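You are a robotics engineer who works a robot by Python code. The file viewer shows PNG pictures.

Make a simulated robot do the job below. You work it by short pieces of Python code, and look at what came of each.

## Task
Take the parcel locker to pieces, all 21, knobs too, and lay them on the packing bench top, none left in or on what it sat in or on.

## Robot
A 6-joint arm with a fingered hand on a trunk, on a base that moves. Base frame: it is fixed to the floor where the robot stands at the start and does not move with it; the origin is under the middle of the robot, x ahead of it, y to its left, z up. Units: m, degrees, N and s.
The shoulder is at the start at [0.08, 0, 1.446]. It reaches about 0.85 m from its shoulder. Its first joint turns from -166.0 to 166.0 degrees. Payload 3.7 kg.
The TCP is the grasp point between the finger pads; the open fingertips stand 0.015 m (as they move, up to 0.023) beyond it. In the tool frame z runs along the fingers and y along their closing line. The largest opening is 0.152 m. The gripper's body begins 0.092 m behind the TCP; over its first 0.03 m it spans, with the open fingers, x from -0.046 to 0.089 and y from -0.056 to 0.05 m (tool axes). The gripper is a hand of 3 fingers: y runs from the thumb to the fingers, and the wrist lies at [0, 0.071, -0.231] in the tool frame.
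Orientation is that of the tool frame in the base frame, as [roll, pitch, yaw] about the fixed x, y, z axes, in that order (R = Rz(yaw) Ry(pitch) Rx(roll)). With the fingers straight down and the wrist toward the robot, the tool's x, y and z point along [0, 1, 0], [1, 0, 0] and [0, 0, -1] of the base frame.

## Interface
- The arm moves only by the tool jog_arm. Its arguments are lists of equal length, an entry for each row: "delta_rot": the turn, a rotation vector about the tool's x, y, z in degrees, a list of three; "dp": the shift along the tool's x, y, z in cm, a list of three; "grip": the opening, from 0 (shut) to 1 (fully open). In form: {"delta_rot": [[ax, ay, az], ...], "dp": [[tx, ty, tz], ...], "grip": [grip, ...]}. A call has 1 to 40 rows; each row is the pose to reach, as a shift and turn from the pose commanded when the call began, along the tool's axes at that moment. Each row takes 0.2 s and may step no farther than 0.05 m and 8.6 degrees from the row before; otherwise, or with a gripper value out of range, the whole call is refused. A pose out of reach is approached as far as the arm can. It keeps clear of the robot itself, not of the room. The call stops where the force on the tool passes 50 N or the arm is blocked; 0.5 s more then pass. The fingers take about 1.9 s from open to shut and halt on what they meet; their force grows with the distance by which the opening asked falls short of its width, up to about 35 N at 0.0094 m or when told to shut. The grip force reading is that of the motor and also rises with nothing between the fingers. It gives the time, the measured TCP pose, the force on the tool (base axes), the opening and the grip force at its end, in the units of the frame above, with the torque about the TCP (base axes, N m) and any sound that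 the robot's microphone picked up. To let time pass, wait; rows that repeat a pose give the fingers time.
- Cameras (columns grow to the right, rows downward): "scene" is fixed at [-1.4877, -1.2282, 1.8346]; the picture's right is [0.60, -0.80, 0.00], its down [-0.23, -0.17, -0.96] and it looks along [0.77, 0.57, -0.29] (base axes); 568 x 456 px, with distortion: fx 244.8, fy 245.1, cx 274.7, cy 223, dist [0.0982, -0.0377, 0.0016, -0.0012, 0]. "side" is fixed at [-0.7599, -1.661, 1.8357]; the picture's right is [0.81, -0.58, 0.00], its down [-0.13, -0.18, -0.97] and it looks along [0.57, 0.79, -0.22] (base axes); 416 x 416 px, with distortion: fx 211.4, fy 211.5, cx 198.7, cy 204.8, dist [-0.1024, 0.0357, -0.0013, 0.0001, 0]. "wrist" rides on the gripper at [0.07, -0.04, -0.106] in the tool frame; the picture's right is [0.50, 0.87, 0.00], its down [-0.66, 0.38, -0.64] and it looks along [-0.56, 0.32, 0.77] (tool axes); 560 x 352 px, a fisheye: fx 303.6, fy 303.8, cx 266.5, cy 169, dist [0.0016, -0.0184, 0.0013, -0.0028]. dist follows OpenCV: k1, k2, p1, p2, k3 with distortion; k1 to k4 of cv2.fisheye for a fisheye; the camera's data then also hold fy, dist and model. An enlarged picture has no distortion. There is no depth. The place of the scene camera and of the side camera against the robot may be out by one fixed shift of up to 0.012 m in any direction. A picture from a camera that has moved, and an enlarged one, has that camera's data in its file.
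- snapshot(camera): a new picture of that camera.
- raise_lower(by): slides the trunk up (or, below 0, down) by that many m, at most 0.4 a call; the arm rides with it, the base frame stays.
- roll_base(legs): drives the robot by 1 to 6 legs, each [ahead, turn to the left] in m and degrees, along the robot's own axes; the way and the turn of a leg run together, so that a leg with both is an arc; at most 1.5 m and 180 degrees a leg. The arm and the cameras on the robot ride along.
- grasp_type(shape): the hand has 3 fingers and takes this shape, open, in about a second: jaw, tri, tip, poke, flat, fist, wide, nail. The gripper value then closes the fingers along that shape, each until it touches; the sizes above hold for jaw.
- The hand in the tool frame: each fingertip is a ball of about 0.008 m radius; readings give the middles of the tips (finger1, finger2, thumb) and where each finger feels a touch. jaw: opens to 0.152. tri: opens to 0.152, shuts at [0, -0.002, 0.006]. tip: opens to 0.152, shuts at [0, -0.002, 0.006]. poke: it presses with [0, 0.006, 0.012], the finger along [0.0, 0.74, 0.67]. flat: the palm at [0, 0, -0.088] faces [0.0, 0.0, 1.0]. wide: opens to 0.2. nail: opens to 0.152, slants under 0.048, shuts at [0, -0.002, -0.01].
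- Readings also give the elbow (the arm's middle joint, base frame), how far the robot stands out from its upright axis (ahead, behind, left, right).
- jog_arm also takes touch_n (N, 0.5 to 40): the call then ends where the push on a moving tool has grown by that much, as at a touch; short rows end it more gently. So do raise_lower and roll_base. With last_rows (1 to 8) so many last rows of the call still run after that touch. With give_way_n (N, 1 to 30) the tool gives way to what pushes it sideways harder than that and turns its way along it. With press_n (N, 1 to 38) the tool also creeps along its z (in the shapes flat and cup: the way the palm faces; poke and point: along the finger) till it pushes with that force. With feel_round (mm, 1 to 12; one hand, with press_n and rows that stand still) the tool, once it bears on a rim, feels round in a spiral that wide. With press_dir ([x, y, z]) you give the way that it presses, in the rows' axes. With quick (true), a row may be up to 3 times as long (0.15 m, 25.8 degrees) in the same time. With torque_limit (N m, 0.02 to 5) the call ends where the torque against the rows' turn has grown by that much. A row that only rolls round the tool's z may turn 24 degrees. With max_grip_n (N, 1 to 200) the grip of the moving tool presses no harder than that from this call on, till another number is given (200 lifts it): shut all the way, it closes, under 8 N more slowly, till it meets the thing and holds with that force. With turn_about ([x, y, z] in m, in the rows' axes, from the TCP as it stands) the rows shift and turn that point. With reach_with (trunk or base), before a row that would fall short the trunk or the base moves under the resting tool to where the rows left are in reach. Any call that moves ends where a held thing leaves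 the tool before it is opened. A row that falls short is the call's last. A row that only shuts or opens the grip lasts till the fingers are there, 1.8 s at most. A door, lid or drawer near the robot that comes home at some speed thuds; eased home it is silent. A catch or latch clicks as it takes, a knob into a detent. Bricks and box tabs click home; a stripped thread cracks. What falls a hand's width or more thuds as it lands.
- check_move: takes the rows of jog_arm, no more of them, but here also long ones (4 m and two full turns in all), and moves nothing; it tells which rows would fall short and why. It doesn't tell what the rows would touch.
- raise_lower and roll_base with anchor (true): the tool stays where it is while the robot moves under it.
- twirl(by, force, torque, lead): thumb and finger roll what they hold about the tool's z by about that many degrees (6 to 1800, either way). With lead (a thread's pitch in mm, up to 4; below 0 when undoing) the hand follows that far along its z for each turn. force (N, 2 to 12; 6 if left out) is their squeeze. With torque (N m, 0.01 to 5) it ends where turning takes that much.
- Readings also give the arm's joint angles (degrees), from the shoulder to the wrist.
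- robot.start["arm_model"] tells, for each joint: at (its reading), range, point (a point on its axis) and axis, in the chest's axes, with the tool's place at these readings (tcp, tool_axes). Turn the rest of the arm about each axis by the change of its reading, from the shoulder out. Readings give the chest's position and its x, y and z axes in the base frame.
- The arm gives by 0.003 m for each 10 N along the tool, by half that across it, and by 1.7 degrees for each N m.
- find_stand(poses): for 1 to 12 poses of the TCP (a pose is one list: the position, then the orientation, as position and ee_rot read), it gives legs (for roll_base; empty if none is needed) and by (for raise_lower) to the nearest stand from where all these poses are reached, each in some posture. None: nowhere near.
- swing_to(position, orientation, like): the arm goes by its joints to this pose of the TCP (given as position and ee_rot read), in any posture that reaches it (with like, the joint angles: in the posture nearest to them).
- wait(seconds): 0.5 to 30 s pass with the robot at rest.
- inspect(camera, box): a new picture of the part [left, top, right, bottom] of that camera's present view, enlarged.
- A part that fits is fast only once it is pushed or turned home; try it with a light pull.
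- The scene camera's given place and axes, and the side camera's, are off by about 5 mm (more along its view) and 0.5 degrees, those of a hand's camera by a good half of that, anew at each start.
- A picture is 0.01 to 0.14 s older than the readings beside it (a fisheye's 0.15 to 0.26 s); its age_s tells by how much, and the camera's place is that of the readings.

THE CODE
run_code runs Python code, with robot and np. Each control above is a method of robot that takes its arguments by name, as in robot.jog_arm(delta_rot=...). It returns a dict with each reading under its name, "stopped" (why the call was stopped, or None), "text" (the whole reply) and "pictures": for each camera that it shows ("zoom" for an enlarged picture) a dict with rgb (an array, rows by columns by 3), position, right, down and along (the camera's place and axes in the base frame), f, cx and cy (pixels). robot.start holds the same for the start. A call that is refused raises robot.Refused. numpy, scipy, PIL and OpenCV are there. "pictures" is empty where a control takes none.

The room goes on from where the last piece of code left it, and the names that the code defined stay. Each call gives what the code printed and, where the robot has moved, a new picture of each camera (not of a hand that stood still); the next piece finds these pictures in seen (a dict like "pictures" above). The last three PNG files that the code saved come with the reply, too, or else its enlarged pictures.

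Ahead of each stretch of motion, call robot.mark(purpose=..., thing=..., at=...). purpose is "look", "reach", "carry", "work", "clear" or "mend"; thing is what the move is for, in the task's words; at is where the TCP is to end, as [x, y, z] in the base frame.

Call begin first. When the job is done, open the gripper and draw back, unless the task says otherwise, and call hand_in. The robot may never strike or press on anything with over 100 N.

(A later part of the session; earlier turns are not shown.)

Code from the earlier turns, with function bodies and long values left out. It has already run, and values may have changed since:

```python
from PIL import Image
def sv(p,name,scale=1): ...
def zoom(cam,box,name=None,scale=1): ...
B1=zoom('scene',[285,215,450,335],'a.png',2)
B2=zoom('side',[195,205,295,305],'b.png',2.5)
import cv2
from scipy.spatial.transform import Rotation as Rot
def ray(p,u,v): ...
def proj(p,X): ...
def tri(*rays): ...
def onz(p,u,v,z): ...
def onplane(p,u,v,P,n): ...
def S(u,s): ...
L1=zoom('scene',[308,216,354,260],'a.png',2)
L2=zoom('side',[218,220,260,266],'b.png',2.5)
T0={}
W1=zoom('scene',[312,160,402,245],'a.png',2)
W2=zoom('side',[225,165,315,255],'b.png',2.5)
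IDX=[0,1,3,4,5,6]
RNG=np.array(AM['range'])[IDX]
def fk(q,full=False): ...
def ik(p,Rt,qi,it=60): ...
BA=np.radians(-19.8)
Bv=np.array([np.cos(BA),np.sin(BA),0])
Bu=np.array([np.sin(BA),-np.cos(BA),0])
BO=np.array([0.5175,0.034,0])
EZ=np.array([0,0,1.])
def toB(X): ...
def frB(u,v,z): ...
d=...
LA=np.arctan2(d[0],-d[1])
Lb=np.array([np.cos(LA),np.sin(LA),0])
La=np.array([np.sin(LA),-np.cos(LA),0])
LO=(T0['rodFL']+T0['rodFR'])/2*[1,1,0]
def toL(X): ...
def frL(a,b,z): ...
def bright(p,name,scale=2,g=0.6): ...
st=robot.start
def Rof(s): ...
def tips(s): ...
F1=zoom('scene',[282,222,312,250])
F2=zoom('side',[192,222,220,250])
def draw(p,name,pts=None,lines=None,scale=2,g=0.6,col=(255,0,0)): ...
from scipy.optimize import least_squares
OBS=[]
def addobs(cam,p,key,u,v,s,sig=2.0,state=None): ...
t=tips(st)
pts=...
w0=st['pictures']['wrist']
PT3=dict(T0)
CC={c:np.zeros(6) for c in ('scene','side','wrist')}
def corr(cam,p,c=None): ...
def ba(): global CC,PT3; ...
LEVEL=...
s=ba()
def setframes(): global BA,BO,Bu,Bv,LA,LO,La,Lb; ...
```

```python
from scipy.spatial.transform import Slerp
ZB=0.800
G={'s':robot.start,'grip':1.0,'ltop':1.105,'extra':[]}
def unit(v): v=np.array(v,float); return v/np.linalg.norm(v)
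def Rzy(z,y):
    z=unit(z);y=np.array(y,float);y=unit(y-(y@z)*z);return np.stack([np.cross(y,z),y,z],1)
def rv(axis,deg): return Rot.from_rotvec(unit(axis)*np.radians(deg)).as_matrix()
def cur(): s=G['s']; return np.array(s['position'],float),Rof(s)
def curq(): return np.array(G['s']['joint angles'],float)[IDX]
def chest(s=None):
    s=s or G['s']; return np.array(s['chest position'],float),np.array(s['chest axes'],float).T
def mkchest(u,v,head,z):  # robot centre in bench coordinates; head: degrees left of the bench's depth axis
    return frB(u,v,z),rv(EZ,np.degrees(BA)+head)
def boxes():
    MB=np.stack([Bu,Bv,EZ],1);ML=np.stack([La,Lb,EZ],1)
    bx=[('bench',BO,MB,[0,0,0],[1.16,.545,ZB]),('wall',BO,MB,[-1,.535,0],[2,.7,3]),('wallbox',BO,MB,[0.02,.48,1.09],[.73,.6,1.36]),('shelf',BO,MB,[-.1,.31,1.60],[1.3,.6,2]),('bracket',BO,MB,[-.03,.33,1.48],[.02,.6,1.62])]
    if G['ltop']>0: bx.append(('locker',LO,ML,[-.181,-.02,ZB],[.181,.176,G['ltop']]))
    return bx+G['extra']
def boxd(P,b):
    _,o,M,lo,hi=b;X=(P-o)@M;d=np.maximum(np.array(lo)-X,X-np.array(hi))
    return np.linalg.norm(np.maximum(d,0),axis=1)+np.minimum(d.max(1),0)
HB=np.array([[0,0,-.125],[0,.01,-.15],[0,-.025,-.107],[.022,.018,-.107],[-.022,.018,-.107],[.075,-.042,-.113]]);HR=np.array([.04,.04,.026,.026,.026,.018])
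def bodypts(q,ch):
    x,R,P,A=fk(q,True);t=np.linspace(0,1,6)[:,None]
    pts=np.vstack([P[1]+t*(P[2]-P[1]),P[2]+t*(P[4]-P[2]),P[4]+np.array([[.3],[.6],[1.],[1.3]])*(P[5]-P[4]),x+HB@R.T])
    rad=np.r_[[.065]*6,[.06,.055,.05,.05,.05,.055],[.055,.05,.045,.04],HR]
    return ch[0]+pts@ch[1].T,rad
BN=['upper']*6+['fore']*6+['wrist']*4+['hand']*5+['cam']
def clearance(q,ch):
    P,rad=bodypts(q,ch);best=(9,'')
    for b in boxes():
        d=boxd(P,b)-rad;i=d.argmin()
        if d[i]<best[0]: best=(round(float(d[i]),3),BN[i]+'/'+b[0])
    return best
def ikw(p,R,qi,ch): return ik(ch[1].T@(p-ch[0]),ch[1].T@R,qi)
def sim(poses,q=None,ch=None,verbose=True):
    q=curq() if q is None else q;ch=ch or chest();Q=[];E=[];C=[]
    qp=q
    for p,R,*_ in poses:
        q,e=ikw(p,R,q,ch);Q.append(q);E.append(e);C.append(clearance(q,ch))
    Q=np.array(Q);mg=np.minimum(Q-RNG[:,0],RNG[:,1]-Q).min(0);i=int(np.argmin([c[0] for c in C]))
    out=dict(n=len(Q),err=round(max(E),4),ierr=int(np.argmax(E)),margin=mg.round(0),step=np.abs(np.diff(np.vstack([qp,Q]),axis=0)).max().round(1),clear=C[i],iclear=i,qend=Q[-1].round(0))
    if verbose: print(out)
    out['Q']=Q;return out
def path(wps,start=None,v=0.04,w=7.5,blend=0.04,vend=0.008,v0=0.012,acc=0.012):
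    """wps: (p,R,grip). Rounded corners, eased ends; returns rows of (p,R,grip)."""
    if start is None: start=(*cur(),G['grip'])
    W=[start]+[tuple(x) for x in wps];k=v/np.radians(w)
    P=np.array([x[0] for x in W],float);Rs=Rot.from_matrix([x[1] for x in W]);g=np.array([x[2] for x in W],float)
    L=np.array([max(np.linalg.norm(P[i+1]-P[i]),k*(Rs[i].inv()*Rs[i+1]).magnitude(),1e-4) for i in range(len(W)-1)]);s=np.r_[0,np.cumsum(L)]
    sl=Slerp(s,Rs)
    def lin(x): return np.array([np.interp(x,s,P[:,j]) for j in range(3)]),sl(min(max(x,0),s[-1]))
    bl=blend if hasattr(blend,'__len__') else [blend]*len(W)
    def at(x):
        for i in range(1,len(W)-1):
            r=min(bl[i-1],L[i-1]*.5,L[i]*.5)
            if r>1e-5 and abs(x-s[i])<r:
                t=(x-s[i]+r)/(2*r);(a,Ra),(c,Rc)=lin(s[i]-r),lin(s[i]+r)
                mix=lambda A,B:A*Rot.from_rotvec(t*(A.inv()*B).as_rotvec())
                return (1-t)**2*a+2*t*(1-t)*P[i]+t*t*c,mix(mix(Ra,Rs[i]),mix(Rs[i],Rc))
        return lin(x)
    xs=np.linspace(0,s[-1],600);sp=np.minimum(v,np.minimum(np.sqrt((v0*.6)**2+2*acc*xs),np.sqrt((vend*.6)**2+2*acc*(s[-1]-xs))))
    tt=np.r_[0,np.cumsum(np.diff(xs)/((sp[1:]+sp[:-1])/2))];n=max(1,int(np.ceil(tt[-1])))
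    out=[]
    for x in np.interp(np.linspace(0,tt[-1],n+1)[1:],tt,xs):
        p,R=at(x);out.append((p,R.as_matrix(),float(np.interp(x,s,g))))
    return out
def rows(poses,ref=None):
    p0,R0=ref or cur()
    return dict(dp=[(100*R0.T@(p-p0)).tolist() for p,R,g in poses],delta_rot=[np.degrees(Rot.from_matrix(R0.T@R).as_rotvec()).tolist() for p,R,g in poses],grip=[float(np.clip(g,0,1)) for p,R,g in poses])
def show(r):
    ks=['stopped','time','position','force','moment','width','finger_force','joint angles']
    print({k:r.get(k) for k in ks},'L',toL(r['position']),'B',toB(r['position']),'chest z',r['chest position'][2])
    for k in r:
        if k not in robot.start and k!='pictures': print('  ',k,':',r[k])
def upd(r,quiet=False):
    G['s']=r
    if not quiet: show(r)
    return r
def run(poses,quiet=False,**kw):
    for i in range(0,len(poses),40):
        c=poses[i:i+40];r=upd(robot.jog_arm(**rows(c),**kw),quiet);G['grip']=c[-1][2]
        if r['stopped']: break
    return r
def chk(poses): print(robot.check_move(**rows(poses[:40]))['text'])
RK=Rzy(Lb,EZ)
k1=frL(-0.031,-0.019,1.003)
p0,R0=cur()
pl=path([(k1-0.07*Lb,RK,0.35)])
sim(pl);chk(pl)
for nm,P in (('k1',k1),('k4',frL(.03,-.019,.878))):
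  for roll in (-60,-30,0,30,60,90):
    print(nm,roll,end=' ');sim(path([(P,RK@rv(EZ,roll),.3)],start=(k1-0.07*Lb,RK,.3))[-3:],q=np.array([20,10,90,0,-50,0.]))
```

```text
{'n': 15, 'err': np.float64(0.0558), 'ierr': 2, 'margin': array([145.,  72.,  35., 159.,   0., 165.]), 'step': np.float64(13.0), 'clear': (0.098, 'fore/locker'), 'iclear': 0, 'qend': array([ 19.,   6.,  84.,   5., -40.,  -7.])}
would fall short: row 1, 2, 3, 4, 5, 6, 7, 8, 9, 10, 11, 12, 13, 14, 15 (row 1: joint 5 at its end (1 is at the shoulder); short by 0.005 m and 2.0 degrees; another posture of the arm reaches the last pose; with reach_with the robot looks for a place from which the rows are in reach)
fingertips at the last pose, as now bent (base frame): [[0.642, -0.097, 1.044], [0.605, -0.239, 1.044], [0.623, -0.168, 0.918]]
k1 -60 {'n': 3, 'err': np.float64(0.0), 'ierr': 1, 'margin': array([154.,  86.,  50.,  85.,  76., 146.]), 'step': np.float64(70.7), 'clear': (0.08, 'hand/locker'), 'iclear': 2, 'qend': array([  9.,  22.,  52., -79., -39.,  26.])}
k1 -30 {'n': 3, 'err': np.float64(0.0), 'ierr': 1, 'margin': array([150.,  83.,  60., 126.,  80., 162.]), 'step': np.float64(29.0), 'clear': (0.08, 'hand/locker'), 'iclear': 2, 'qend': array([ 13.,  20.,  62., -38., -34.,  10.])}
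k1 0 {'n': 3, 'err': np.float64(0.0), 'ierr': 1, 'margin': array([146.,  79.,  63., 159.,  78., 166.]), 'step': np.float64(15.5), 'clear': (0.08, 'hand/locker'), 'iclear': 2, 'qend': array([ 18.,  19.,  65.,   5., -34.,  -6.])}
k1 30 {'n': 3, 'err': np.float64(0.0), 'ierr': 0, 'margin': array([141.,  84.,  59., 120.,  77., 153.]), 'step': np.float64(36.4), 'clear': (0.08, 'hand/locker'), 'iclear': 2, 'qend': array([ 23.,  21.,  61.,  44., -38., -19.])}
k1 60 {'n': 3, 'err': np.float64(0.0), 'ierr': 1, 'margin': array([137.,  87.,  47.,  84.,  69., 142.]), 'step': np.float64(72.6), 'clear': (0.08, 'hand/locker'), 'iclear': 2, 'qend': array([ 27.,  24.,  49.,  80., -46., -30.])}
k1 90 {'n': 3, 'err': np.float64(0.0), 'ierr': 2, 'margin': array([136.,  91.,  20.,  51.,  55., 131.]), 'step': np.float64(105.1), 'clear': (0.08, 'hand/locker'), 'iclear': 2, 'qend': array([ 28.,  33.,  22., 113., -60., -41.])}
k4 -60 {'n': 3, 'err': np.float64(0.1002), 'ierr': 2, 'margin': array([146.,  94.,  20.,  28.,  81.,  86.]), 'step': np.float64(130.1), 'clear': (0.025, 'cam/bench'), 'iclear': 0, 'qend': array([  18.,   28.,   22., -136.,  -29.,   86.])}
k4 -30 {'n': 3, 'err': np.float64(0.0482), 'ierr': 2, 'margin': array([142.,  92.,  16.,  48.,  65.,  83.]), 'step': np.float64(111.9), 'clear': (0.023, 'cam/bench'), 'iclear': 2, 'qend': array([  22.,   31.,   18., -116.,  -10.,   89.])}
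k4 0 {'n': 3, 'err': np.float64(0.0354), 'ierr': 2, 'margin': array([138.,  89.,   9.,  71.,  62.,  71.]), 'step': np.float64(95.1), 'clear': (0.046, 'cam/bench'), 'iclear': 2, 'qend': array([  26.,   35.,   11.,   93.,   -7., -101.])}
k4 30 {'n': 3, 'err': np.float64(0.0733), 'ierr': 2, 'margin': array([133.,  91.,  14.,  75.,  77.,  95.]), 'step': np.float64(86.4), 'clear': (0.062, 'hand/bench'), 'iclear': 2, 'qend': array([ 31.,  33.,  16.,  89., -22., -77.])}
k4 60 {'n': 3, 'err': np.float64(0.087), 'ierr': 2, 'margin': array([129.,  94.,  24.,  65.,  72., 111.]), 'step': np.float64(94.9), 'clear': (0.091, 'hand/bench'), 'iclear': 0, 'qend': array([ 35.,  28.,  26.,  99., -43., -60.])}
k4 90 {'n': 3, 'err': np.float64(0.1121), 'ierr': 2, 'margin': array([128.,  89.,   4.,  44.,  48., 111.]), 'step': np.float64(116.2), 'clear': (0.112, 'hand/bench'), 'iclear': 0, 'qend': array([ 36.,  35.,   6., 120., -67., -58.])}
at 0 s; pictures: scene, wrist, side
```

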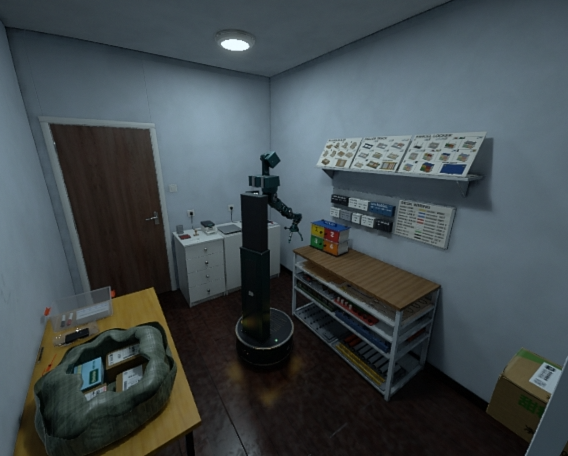

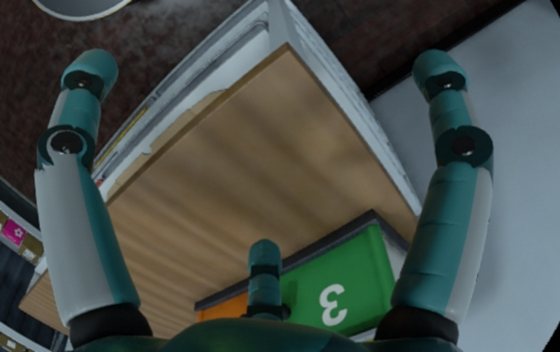

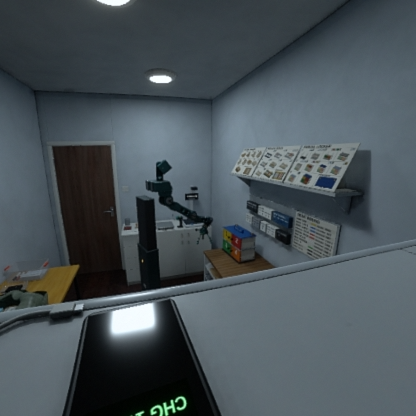

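```python
def W_(p,R,g=None,m='L',b=0.04,v=0.045,seed=None): return dict(p=np.array(p,float),R=R,g=g,m=m,b=b,v=v,seed=seed)
def fkw(q,ch): x,R=fk(q); return ch[0]+ch[1]@x,ch[1]@R
def ang(A,B): return np.arccos(np.clip((np.trace(A.T@B)-1)/2,-1,1))
def plan(segs,q=None,ch=None,start=None,g0=None,vend=0.006,v0=0.008,acc=0.012,w=7.8,verbose=True):
    ch=ch or chest();g=G['grip'] if g0 is None else g0
    if q is None: q=curq();start=start or cur()
    if start is not None: q,_=ikw(*start,q,ch)
    p,R=fkw(q,ch);Q=[q];GG=[g];V=[segs[0]['v']];J=[];err=0
    for sg in segs:
        g1=g if sg['g'] is None else sg['g']
        n=int(max(np.linalg.norm(sg['p']-p),.3*ang(R,sg['R']))/0.006)+3
        if sg['m']=='J':
            q1,e=ikw(sg['p'],sg['R'],q if sg['seed'] is None else sg['seed'],ch);err=max(err,e)
            for t in np.linspace(0,1,n)[1:]: Q.append(q+t*(q1-q));GG.append(g+t*(g1-g));V.append(sg['v'])
        else:
            d=Rot.from_matrix(R.T@sg['R']).as_rotvec();q1=q
            for t in np.linspace(0,1,n)[1:]:
                q1,e=ikw(p+t*(sg['p']-p),R@Rot.from_rotvec(t*d).as_matrix(),q1,ch);err=max(err,e);Q.append(q1);GG.append(g+t*(g1-g));V.append(sg['v'])
        q,p,R,g=q1,sg['p'],sg['R'],g1;J.append((len(Q)-1,sg['b']))
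    Q=np.array(Q);V=np.array(V)
    def metr(Q):
        F=[fkw(x,ch) for x in Q]
        dp=np.array([np.linalg.norm(a[0]-b[0]) for a,b in zip(F[:-1],F[1:])]);da=np.array([ang(a[1],b[1]) for a,b in zip(F[:-1],F[1:])])
        return np.maximum.reduce([dp,da*0.045/np.radians(w),np.abs(np.diff(Q,axis=0)).max(1)*0.045/11,np.full(len(dp),1e-7)])
    s=np.r_[0,np.cumsum(metr(Q))];js=[0]+[s[i] for i,_ in J];Q0=Q.copy()
    itp=lambda x,Q=Q0:np.array([np.interp(x,s,Q[:,j]) for j in range(6)])
    for k,(i,b) in enumerate(J[:-1]):
        r=min(b,(js[k+1]-js[k])*.5,(js[k+2]-js[k+1])*.5)
        if r<1e-4: V[i]=min(V[i],0.008);continue
        for j in np.where(np.abs(s-s[i])<r)[0]:
            t=(s[j]-s[i]+r)/(2*r)
            Q[j]=(1-t)*itp(s[i]-r*(1-t))+t*itp(s[i]+r*t)
    ds=metr(Q);s=np.r_[0,np.cumsum(ds)];V[0]=min(V[0],v0);V[-1]=min(V[-1],vend)
    for i in range(1,len(V)): V[i]=min(V[i],np.sqrt(V[i-1]**2+2*acc*ds[i-1]))
    for i in range(len(V)-2,-1,-1): V[i]=min(V[i],np.sqrt(V[i+1]**2+2*acc*ds[i]))
    tt=np.r_[0,np.cumsum(ds/((V[1:]+V[:-1])/2))];n=max(1,int(np.ceil(tt[-1])))
    out=[];QR=[]
    for t in np.linspace(0,tt[-1],n+1)[1:]:
        qq=np.array([np.interp(t,tt,Q[:,j]) for j in range(6)]);QR.append(qq);out.append((*fkw(qq,ch),float(np.interp(t,tt,GG))))
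    out[-1]=(segs[-1]['p'],segs[-1]['R'],out[-1][2])
    QR=np.array(QR);C=[clearance(x,ch) for x in QR];i=int(np.argmin([c[0] for c in C]))
    G['info']=dict(n=n,err=round(float(err),4),margin=np.minimum(QR-RNG[:,0],RNG[:,1]-QR).min(0).round(0),clear=C[i],at=i,minq5=round(float(np.abs(QR[:,4]).min())),qend=QR[-1].round(0));G['QR']=QR
    if verbose: print(G['info'])
    return out
pl=plan([W_(k1-0.075*Lb,RK,0.4,'J',seed=[19,6,84,5,-40,-7])])
for p,R,g in pl: print(toB(p),round(g,2))
chk(pl)
```

```text
{'n': 15, 'err': 0.0, 'margin': array([145.,  71.,  24., 159.,   2., 165.]), 'clear': (0.089, 'fore/locker'), 'at': 1, 'minq5': 40, 'qend': array([ 19.,   5.,  85.,   5., -40.,  -7.])}
[0.0196 0.0055 0.9172] 0.98
[0.0223 0.0186 0.9062] 0.96
[0.0273 0.0375 0.893 ] 0.92
[0.0349 0.0598 0.8815] 0.87
[0.0445 0.0809 0.8748] 0.82
[0.056  0.1003 0.8732] 0.77
[0.0694 0.1173 0.8765] 0.72
[0.0844 0.1314 0.8846] 0.67
[0.101  0.1422 0.8972] 0.62
[0.1189 0.1492 0.9141] 0.57
[0.1376 0.1521 0.935 ] 0.52
[0.1565 0.1506 0.9589] 0.48
[0.1716 0.1464 0.98  ] 0.44
[0.1816 0.142  0.995 ] 0.41
[0.1867 0.1393 1.003 ] 0.4
every row is in reach
fingertips at the last pose, as now bent (base frame): [[0.637, -0.096, 1.044], [0.6, -0.237, 1.044], [0.619, -0.167, 0.918]]
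at 0 s; pictures: scene, wrist, side
```

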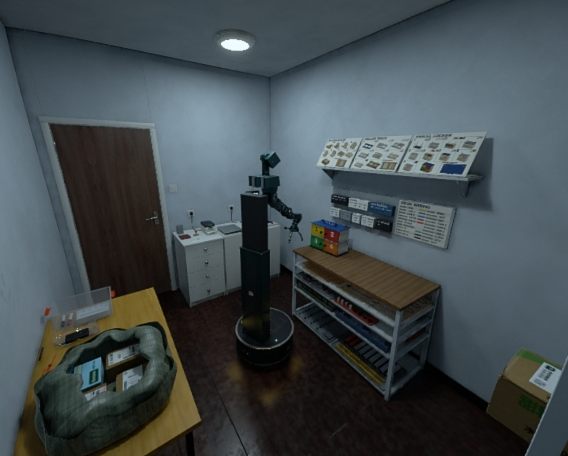

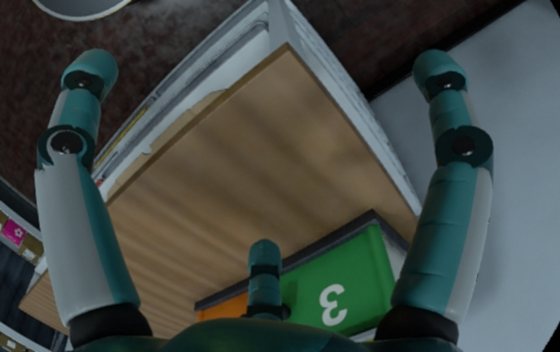

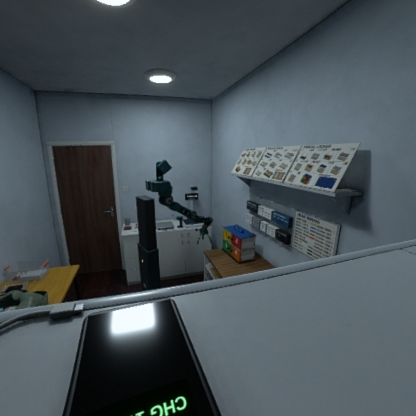

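```python
def ftips(p,R,g):
    r=0.008+0.076*g
    return p+np.array([[.866*r,.5*r,.006],[-.866*r,.5*r,.006],[0,-r,.006]])@R.T
def tipclear(pl):
    best=(9,'')
    for i,x in enumerate(pl):
        for b in boxes():
            d=boxd(ftips(*x),b).min()-0.009
            if d<best[0]: best=(round(float(d),3),b[0],i)
    return best
p0,R0=cur();Rm=Slerp([0,1],Rot.from_matrix([R0,RK]))(.5).as_matrix()
pl=plan([W_(frB(.08,.095,.925),Rm,.65,'J',b=.15),W_(k1-0.075*Lb,RK,0.4,'J')]);print(tipclear(pl),min(p[2] for p,_,_ in pl))
t=robot.check_move(**rows(pl))['text'];print(t)
if t.startswith('every'):
    robot.mark(purpose='reach',thing='knob of door 1',at=k1.tolist())
    upd(robot.grasp_type(shape='tip'))
    r=run(pl);print(r['fingertips'])
    w1=r['pictures']['wrist']
    draw(corr('wrist',w1),'a.png',np.vstack([tips(r)]+[PT3[k] for k in PT3]))
```

```text
{'n': 15, 'err': 0.0, 'margin': array([145.,  71.,  26., 159.,   1., 165.]), 'clear': (0.093, 'fore/locker'), 'at': 0, 'minq5': 40, 'qend': array([ 19.,   5.,  85.,   5., -40.,  -7.])}
(0.045, 'locker', 10) 0.8969233454366282
every row is in reach
fingertips at the last pose, as now bent (base frame): [[0.637, -0.096, 1.044], [0.6, -0.237, 1.044], [0.619, -0.167, 0.918]]
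{'stopped': None, 'time': 0.9, 'position': [0.5372, 0.0412, 0.924], 'force': [0.5, 0.7, 0.1], 'moment': [0.01, -0.01, -0.04], 'width': 0.152, 'finger_force': 0.0, 'joint angles': [-4.4, 50.1, 0.0, 25.2, 3.1, -115.2, 4.7]} L [-0.2111 -0.2197  0.924 ] B [ 0.0185 -0.002   0.924 ] chest z 1.446
{'stopped': None, 'time': 4.4, 'position': [0.6111, -0.1648, 1.0014], 'force': [0.0, -0.3, 0.2], 'moment': [0.01, -0.04, -0.03], 'width': 0.0599, 'finger_force': 0.1, 'joint angles': [19.0, 5.0, 0.0, 84.7, 5.5, -39.9, -6.9]} L [-0.0303 -0.0964  1.0014] B [0.1876 0.1369 1.0014] chest z 1.446
   joints allow a turn about the tool's z of : [160.0, -150.0]
[[0.0323, 0.0186, 0.0057], [-0.0322, 0.0191, 0.0061], [-0.0005, -0.0381, 0.0064]]
Traceback (most recent call last):
  File "code14", line 19, in <module>
    w1=r['pictures']['wrist']
       ~~~~~~~~~~~~~^^^^^^^^^
KeyError: 'wrist'
at 4 s; pictures: scene, wrist, side
```

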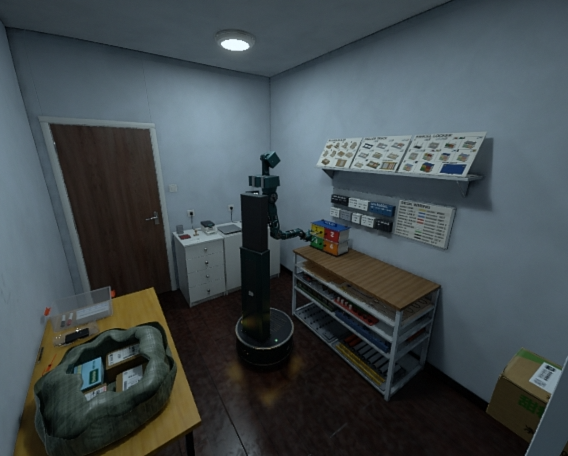

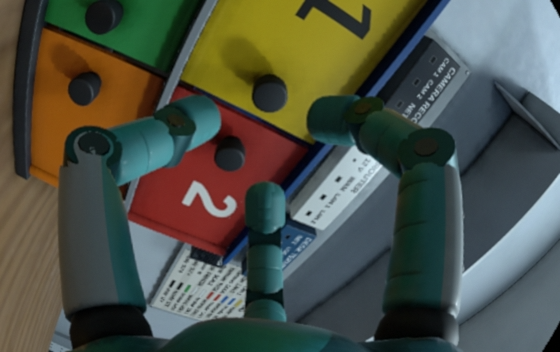

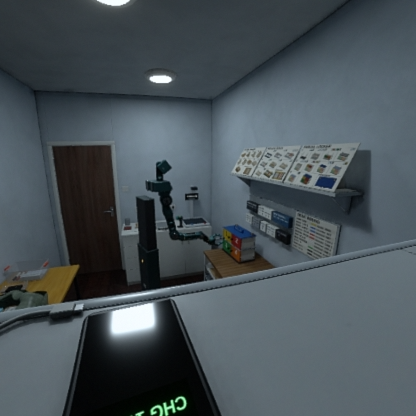

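```python
w1=seen['wrist'];r=G['s']
draw(corr('wrist',w1),'a.png',np.vstack([tips(r)]+[PT3[k] for k in PT3]))
F3=zoom('scene',[298,226,328,252]); F4=zoom('side',[204,226,232,254])
draw(corr('scene',F3),'b.png',tips(r)); draw(corr('side',F4),'c.png',tips(r),scale=2.5)
print((proj(corr('scene',F3),tips(r))+.5)*2-.5,(proj(corr('side',F4),tips(r))+.5)*2.5-.5)
```

```text
[[585.3982 212.5842]
 [739.532  264.4455]
 [654.7365 407.0992]] [[619.9326 366.5853]
 [725.3033 443.3495]
 [670.6722 587.8078]]
at 4 s; pictures: a.png, b.png, c.png
```

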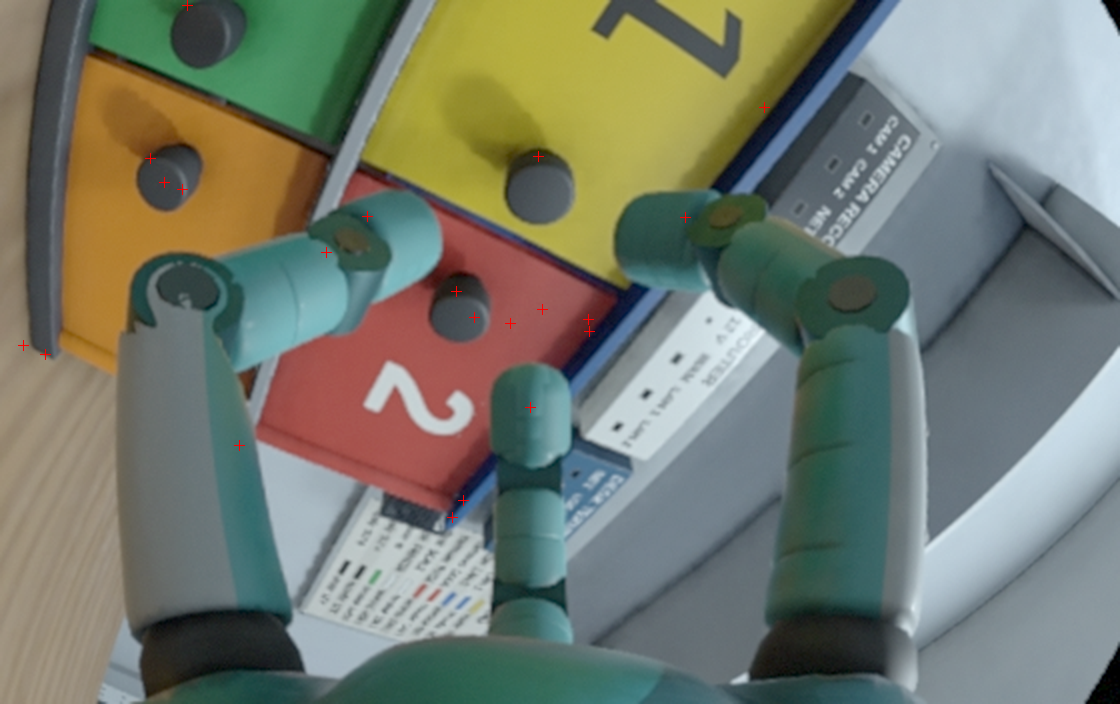

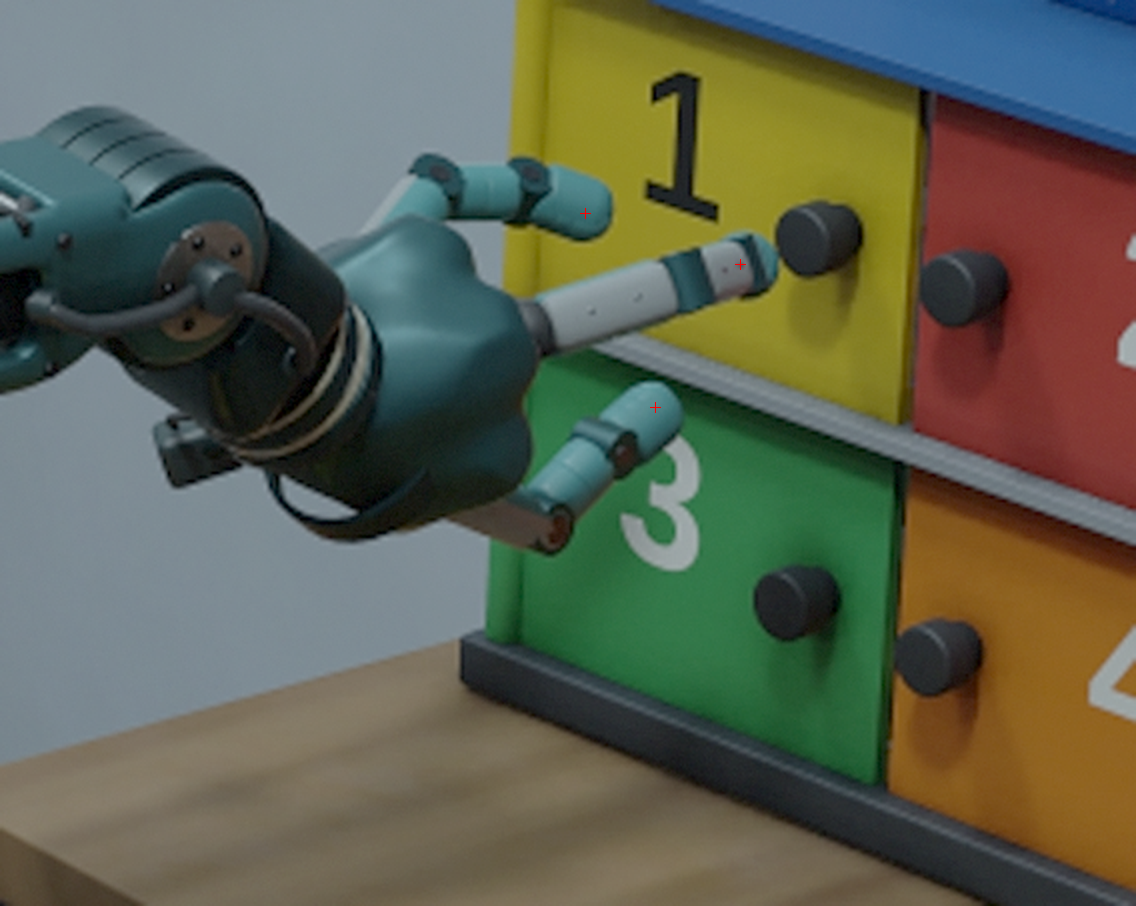

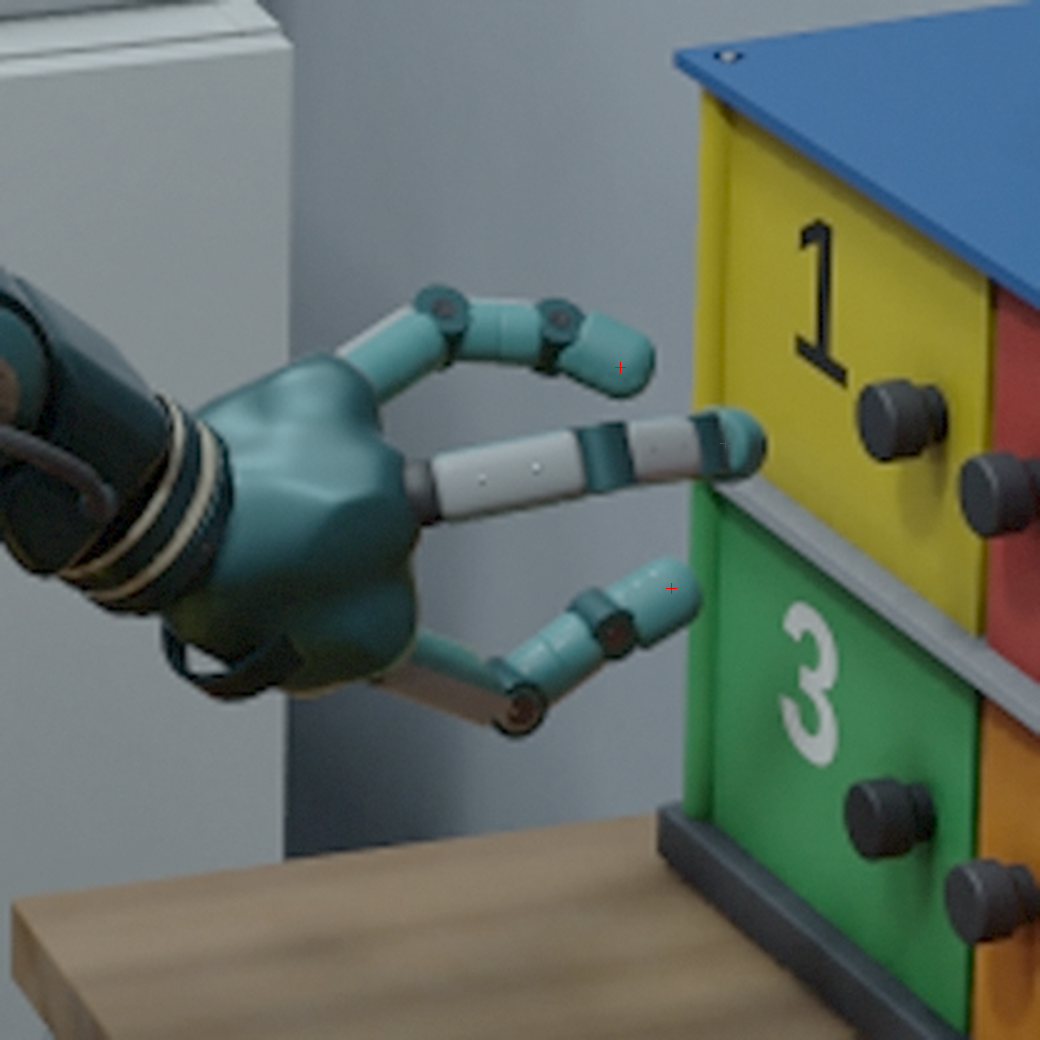

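```python
t=tips(G['s'])
for k,uv in {'k1':(540,192),'k2':(458,317),'k3':(199,39),'k4':(164,183)}.items(): addobs('wrist',w1,k,*uv,2,1.5)
for k,uv in {'k1':(803,242),'k2':(948,292),'k3':(781,606),'k4':(924,662)}.items(): addobs('scene',F3,k,*uv,2,2)
for k,uv in {'k1':(879,424),'k2':(983,497),'k3':(868,821),'k4':(968,903)}.items(): addobs('side',F4,k,*uv,2.5,2)
addobs('scene',F3,t[0],582,210,2,3);addobs('scene',F3,t[2],654,409,2,3)
addobs('side',F4,t[0],622,363,2.5,3);addobs('side',F4,t[2],670,590,2.5,3);addobs('side',F4,t[1],733,443,2.5,4)
addobs('wrist',w1,t[2],398,234,2,6);addobs('wrist',w1,t[0],660,240,2,6);addobs('wrist',w1,t[1],530,400,2,5)
addobs('side',F4,'benchFL',12,903,2.5,3);addobs('side',F4,'rodFL',728,56,2.5,2)
for k,(a,b,c) in {'lan2':((651,508),(492,591),(617,427)),'wan':((555,486),(420,558),(677,358)),'cam1':((319,431),(252,482),(866,120)),'net':((398,449),(307,508),(800,207)),'screw':((330,302),(279,350),(934,146))}.items():
    addobs('scene',W1,k,*a,2,1);addobs('side',W2,k,*b,2.5,1.2);addobs('wrist',w1,k,*c,2,1.5)
    PT3[k]=tri(ray(corr('scene',W1),S(a[0],2),S(a[1],2)),ray(corr('side',W2),S(b[0],2.5),S(b[1],2.5)))[0]
s=ba();print(s.cost,CC);setframes()
def resid(th=2.0):
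    for cam,p,key,u,v,sg in OBS:
        e=(proj(corr(cam,p),PT3[key] if isinstance(key,str) else key)[0]-[u,v])/sg
        if np.linalg.norm(e)>th: print(cam,key,e)
resid()
for k in PT3: print(k,PT3[k],toL(PT3[k]),toB(PT3[k]))
draw(corr('wrist',w1),'a.png',np.vstack([t]+[PT3[k] for k in PT3]))
```

```text
54.58431535942623 {'scene': array([ 0.0014,  0.0017,  0.0053, -0.005 , -0.002 ,  0.0035]), 'side': array([-0.0007,  0.0085, -0.0001, -0.003 ,  0.0055,  0.0099]), 'wrist': array([-0.0001, -0.0003, -0.0045,  0.0066, -0.001 , -0.0069])}
LA -14.74259027796627 [ 0.6921 -0.2217  0.    ] BA -19.82031622626082 [0.5448 0.0579 0.    ]
scene [ 0.5791 -0.032   0.9171] [-1.8139  0.9431]
side [0.4532 0.0406 0.9183] [ 2.9787 -0.5255]
side k1 [-2.7568  0.4999]
side k2 [-2.3135  1.1517]
side k3 [-2.4555  0.507 ]
side k4 [-2.1223  0.6666]
wrist benchFL [-0.1526  9.2952]
wrist benchFR [-2.0371 -0.5047]
wrist [ 0.6172 -0.1667  0.9633] [-2.4919 -0.3389]
wrist [ 0.6247 -0.1351  1.0202] [ 2.8519 -0.8514]
wrist [ 0.6089 -0.1976  1.0203] [0.5813 1.9669]
roofFL [ 0.7278 -0.0435  1.0704] [-0.1815 -0.0108  1.0704] [0.0333 0.2065 1.0704]
roofFR [ 0.6376 -0.3924  1.0701] [ 0.1789 -0.0093  1.0701] [0.3921 0.2399 1.0701]
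roofBR [ 0.8166 -0.4405  1.07  ] [0.1799 0.1762 1.07  ] [0.3767 0.4247 1.07  ]
nutL [ 0.8712 -0.1132  1.0865] [-0.1505  0.1457  1.0865] [0.0503 0.3651 1.0865]
nutR [ 0.7937 -0.4016  1.0866] [0.1481 0.144  1.0866] [0.3479 0.3899 1.0866]
rodFL [ 0.7369 -0.0578  1.0712] [-0.1699  0.0016  1.0712] [0.0437 0.2199 1.0712]
rodFR [ 0.6473 -0.3856  1.0723] [ 0.1699 -0.0016  1.0723] [0.3825 0.2467 1.0723]
k1 [ 0.681  -0.1856  1.0052] [-0.0321 -0.0199  1.0052] [0.1829 0.2106 1.0052]
k2 [ 0.6656 -0.2443  1.005 ] [ 0.0286 -0.0199  1.005 ] [0.2433 0.2161 1.005 ]
k3 [ 0.6799 -0.1858  0.8795] [-0.0316 -0.0209  0.8795] [0.1835 0.2097 0.8795]
k4 [ 0.6658 -0.2432  0.8792] [ 0.0274 -0.02    0.8792] [0.2422 0.2159 0.8792]
baseFLb [ 0.7279 -0.0425  0.8014] [-0.1824 -0.0109  0.8014] [0.0324 0.2063 0.8014]
baseFRb [ 0.6371 -0.3924  0.801 ] [ 0.179  -0.0097  0.801 ] [0.3923 0.2394 0.801 ]
baseBRb [ 0.8189 -0.4372  0.8009] [0.1761 0.1775 0.8009] [0.3728 0.4257 0.8009]
baseFLt [ 0.7262 -0.0432  0.8187] [-0.1813 -0.0125  0.8187] [0.0336 0.2049 0.8187]
baseFRt [ 0.637  -0.3913  0.8186] [ 0.178  -0.0101  0.8186] [0.3913 0.239  0.8186]
baseBRt [ 0.8175 -0.437   0.8186] [0.1762 0.1761 0.8186] [0.3731 0.4243 0.8186]
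signFRt [ 0.7439 -0.3196  1.1051] [0.0814 0.075  1.1051] [0.2876 0.3153 1.1051]
signFRb [ 0.7444 -0.3196  1.0732] [0.0813 0.0756 1.0732] [0.2874 0.3158 1.0732]
signFLt [ 0.7852 -0.1638  1.1045] [-0.0798  0.0754  1.1045] [0.127  0.3013 1.1045]
signBRt [ 0.7553 -0.3227  1.1056] [0.0816 0.0869 1.1056] [0.2867 0.3271 1.1056]
deckFR [ 0.6354 -0.3919  0.9447] [ 0.179  -0.0114  0.9447] [0.3925 0.2377 0.9447]
deckFL [ 0.7262 -0.0434  0.9441] [-0.1811 -0.0124  0.9441] [0.0338 0.2049 0.9441]
deckBR [ 0.8176 -0.4389  0.9441] [0.1781 0.1767 0.9441] [0.3749 0.425  0.9441]
benchFL [0.5448 0.0579 0.7997] [-0.2329 -0.2135  0.7997] [0.     0.     0.7997]
benchFR [ 0.1511 -1.0344  0.8006] [ 0.9236 -0.3163  0.8006] [ 1.1611 -0.      0.8006]
lan2 [ 0.8497 -0.5382  1.278 ] [0.266 0.233 1.278] [0.4574 0.4889 1.278 ]
wan [ 0.8851 -0.4391  1.2782] [0.1611 0.242  1.2782] [0.3521 0.4886 1.2782]
cam1 [ 0.9828 -0.163   1.2791] [-0.1308  0.2662  1.2791] [0.0593 0.4869 1.2791]
net [ 0.9498 -0.26    1.2784] [-0.0285  0.259   1.2784] [0.1618 0.4887 1.2784]
screw [ 1.0397 -0.1411  1.4009] [-0.1664  0.3157  1.4009] [0.0194 0.533  1.4009]
at 4 s; pictures: a.png
```

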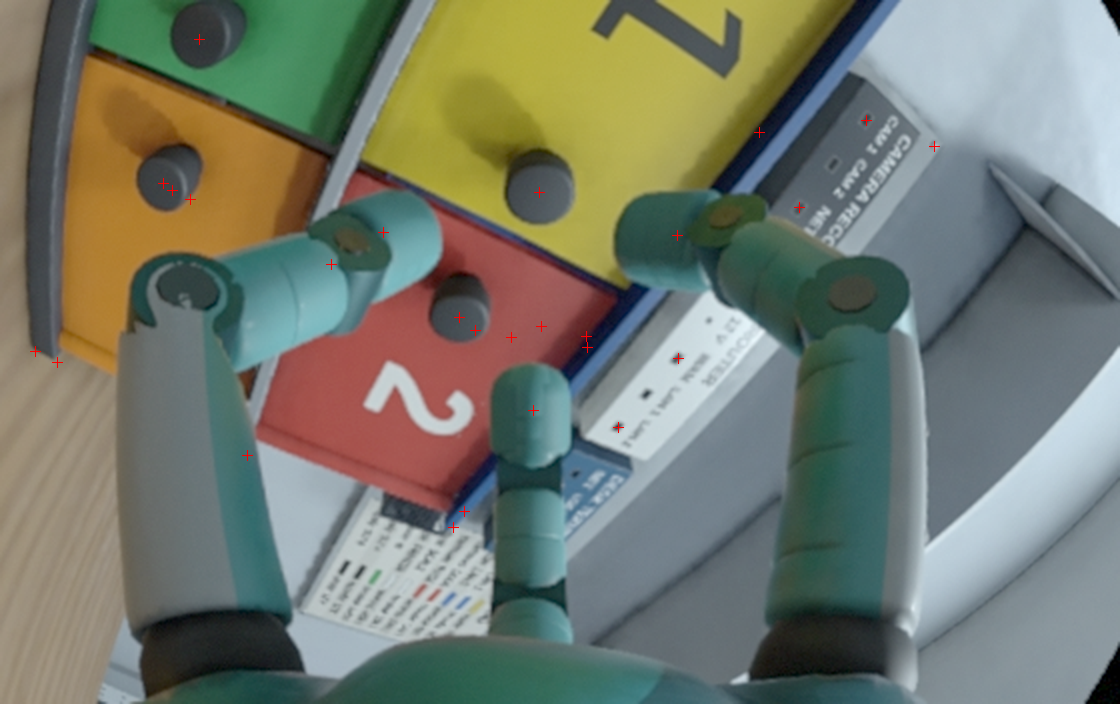

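```python
RK=Rzy(Lb,EZ);k1=PT3['k1'].copy()
pl=plan([W_(k1-0.018*Lb,RK,0.26)])
r=run(pl);print(r['fingertips'])
def snap(c='wrist'): return robot.snapshot(camera=c)['pictures'][c]
w2=snap();t=tips(r)
draw(corr('wrist',w2),'a.png',np.vstack([t]+[PT3[k] for k in PT3]))
F3=zoom('scene',[304,228,328,248]); F4=zoom('side',[212,229,234,251])
draw(corr('scene',F3),'b.png',np.vstack([t,k1])); draw(corr('side',F4),'c.png',np.vstack([t,k1]),scale=2.5)
```

```text
{'n': 4, 'err': 0.0, 'margin': array([145.,  73.,  64., 158.,  76., 165.]), 'clear': (0.099, 'hand/locker'), 'at': 3, 'minq5': 37, 'qend': array([ 19.,  15.,  72.,   5., -37.,  -6.])}
{'stopped': None, 'time': 5.6, 'position': [0.665, -0.1827, 1.0054], 'force': [0.6, 0.1, -0.5], 'moment': [0.0, 0.0, 0.01], 'width': 0.0374, 'finger_force': 0.1, 'joint angles': [18.9, 15.2, 0.0, 71.9, 5.4, -37.4, -7.2]} L [-0.0308 -0.0361  1.0054] B [0.1856 0.1946 1.0054] chest z 1.446
   joints allow a turn about the tool's z of : [110.0, -110.0]
[[0.0199, 0.0109, 0.0046], [-0.0197, 0.0111, 0.0048], [-0.0001, -0.0237, 0.0039]]
at 6 s; pictures: scene, wrist, side, a.png, b.png, c.png
```

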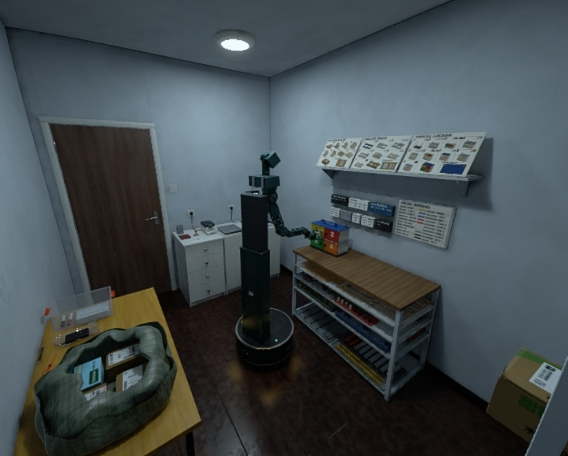

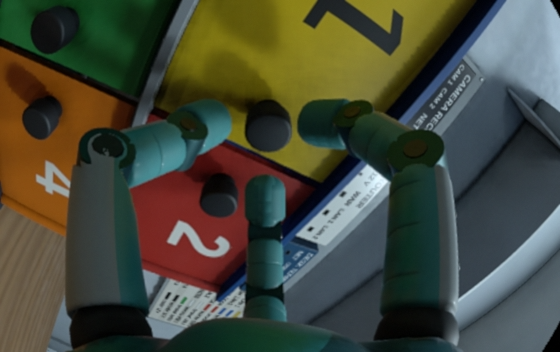

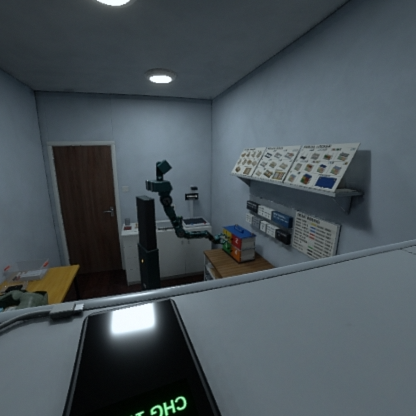

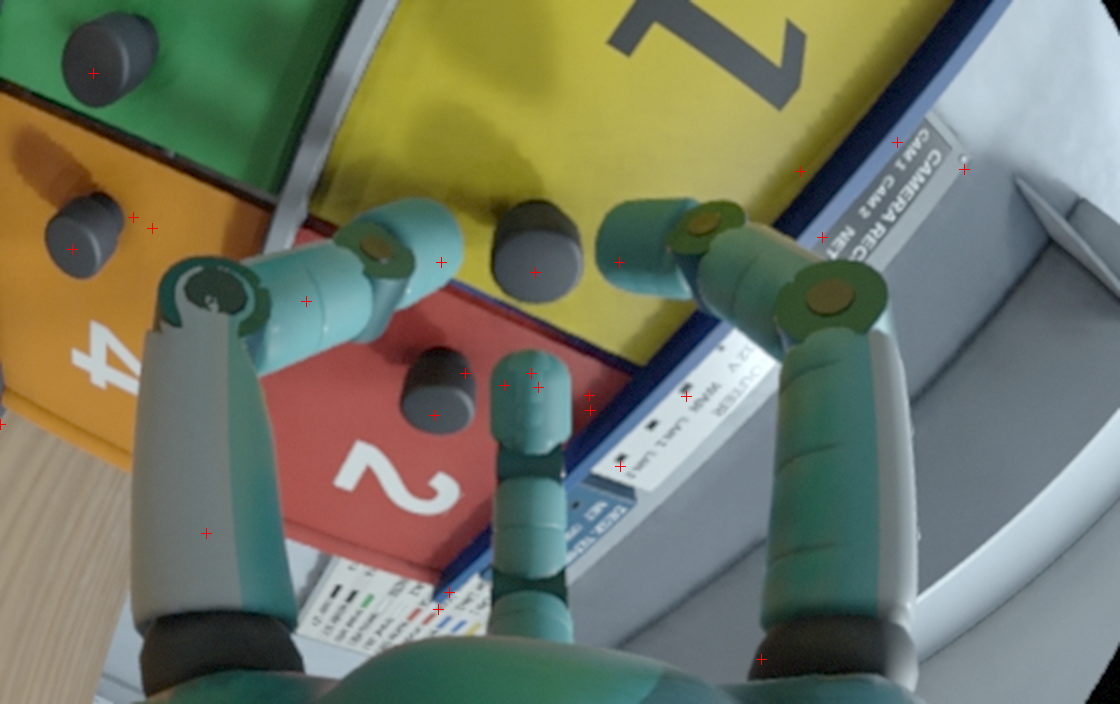

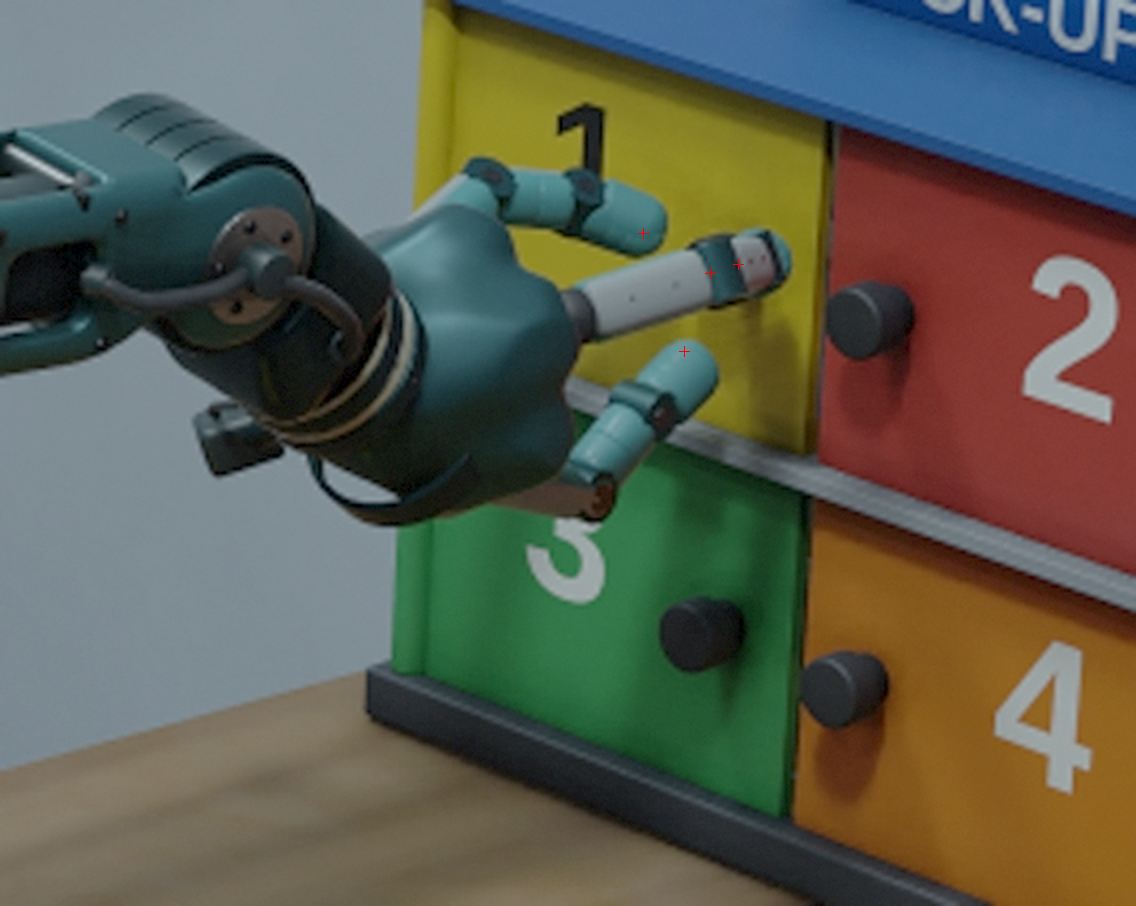

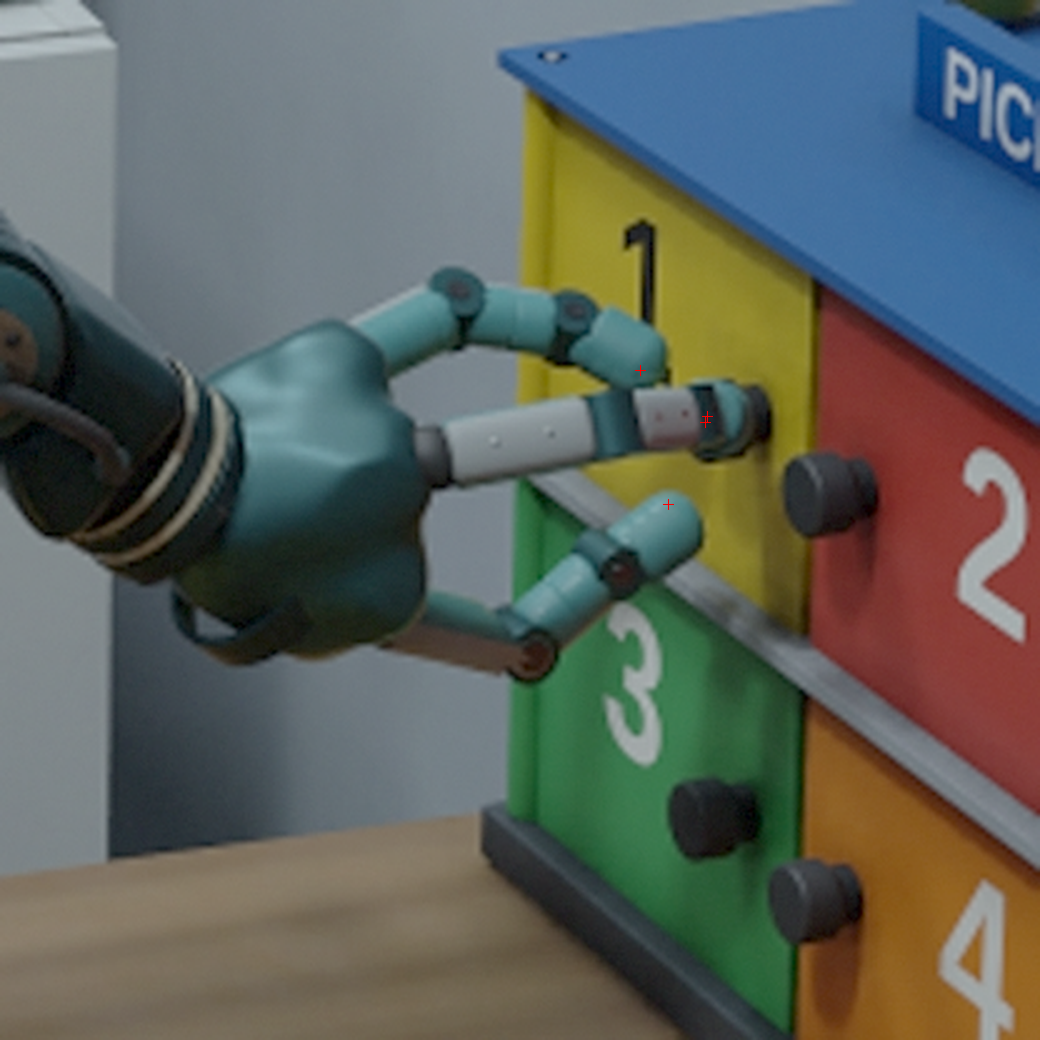

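```python
w3=snap()
print({k:v for k,v in w2.items() if k!='rgb'});print({k:v for k,v in w3.items() if k!='rgb'})
print(np.abs(w3['rgb'].astype(int)-w2['rgb']).mean())
p,R=cur();print(np.degrees(Rot.from_matrix(RK.T@R).as_rotvec()),G['s']['ee_rot'],G['s']['robot x, y, heading'],G['s']['chest position'],G['s']['chest axes'])
x,Rq=fkw(curq(),chest());print(x-p,np.degrees(Rot.from_matrix(RK.T@Rq).as_rotvec()))
M=np.stack([w3['right'],w3['down'],w3['along']],1);print(R.T@M,R.T@(w3['position']-p))
print(G['s']['text'])
draw(corr('wrist',w3),'a.png',np.vstack([t]+[PT3[k] for k in PT3]))
```

```text
{'position': array([ 0.5793, -0.0874,  0.9656]), 'right': array([0.1303, 0.4849, 0.8648]), 'down': array([-0.7882, -0.4785,  0.3869]), 'along': array([ 0.6014, -0.7321,  0.3199]), 'f': 303.6, 'cx': 266.5, 'cy': 169.0, 'fy': 303.8, 'dist': array([ 0.0016, -0.0184,  0.0013, -0.0028]), 'model': 'fisheye', 'age_s': 0.231}
{'position': array([ 0.5793, -0.0874,  0.9656]), 'right': array([0.1303, 0.4849, 0.8648]), 'down': array([-0.7882, -0.4785,  0.3869]), 'along': array([ 0.6014, -0.7321,  0.3199]), 'f': 303.6, 'cx': 266.5, 'cy': 169.0, 'fy': 303.8, 'dist': array([ 0.0016, -0.0184,  0.0013, -0.0028]), 'model': 'fisheye', 'age_s': 0.231}
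5.573926204004329
[ 0.0998  0.2425 -0.1002] [90.1, 0.1, 75.5] [0.0002, -0.0002, -0.2] [0.0005, -0.0016, 1.446] [[1.0, 0.0, -0.0001], [0.0, 1.0, 0.0001], [0.0001, -0.0001, 1.0]]
[ 0.0007 -0.0008  0.0011] [ 0.0981  0.2144 -0.1006]
[[ 0.5006 -0.6613 -0.5588]
 [ 0.8657  0.3846  0.3203]
 [ 0.0032 -0.644   0.765 ]] [ 0.0709 -0.0399 -0.1068]
time: 5.6
position: [0.665, -0.1827, 1.0054]
ee_rot: [90.1, 0.1, 75.5]
force: [0.6, 0.1, -0.5]
moment: [0.0, 0.0, 0.01]
width: 0.0374
finger_force: 0.1
shape: tip
fingertips: [[0.0199, 0.0109, 0.0046], [-0.0197, 0.0111, 0.0048], [-0.0001, -0.0237, 0.0039]]
joint angles: [18.9, 15.2, 0.0, 71.9, 5.4, -37.4, -7.2]
elbow: [0.1983, -0.0386, 1.1277]
joints allow a turn about the tool's z of: [110.0, -110.0]
trunk travel left (down, up): [-0.806, 0.034]
robot x, y, heading: [0.0002, -0.0002, -0.2]
stands out: [0.686, 0.268, 0.304, 0.304]
chest position: [0.0005, -0.0016, 1.446]
chest axes: [[1.0, 0.0, -0.0001], [0.0, 1.0, 0.0001], [0.0001, -0.0001, 1.0]]
at 6 s; pictures: a.png
```

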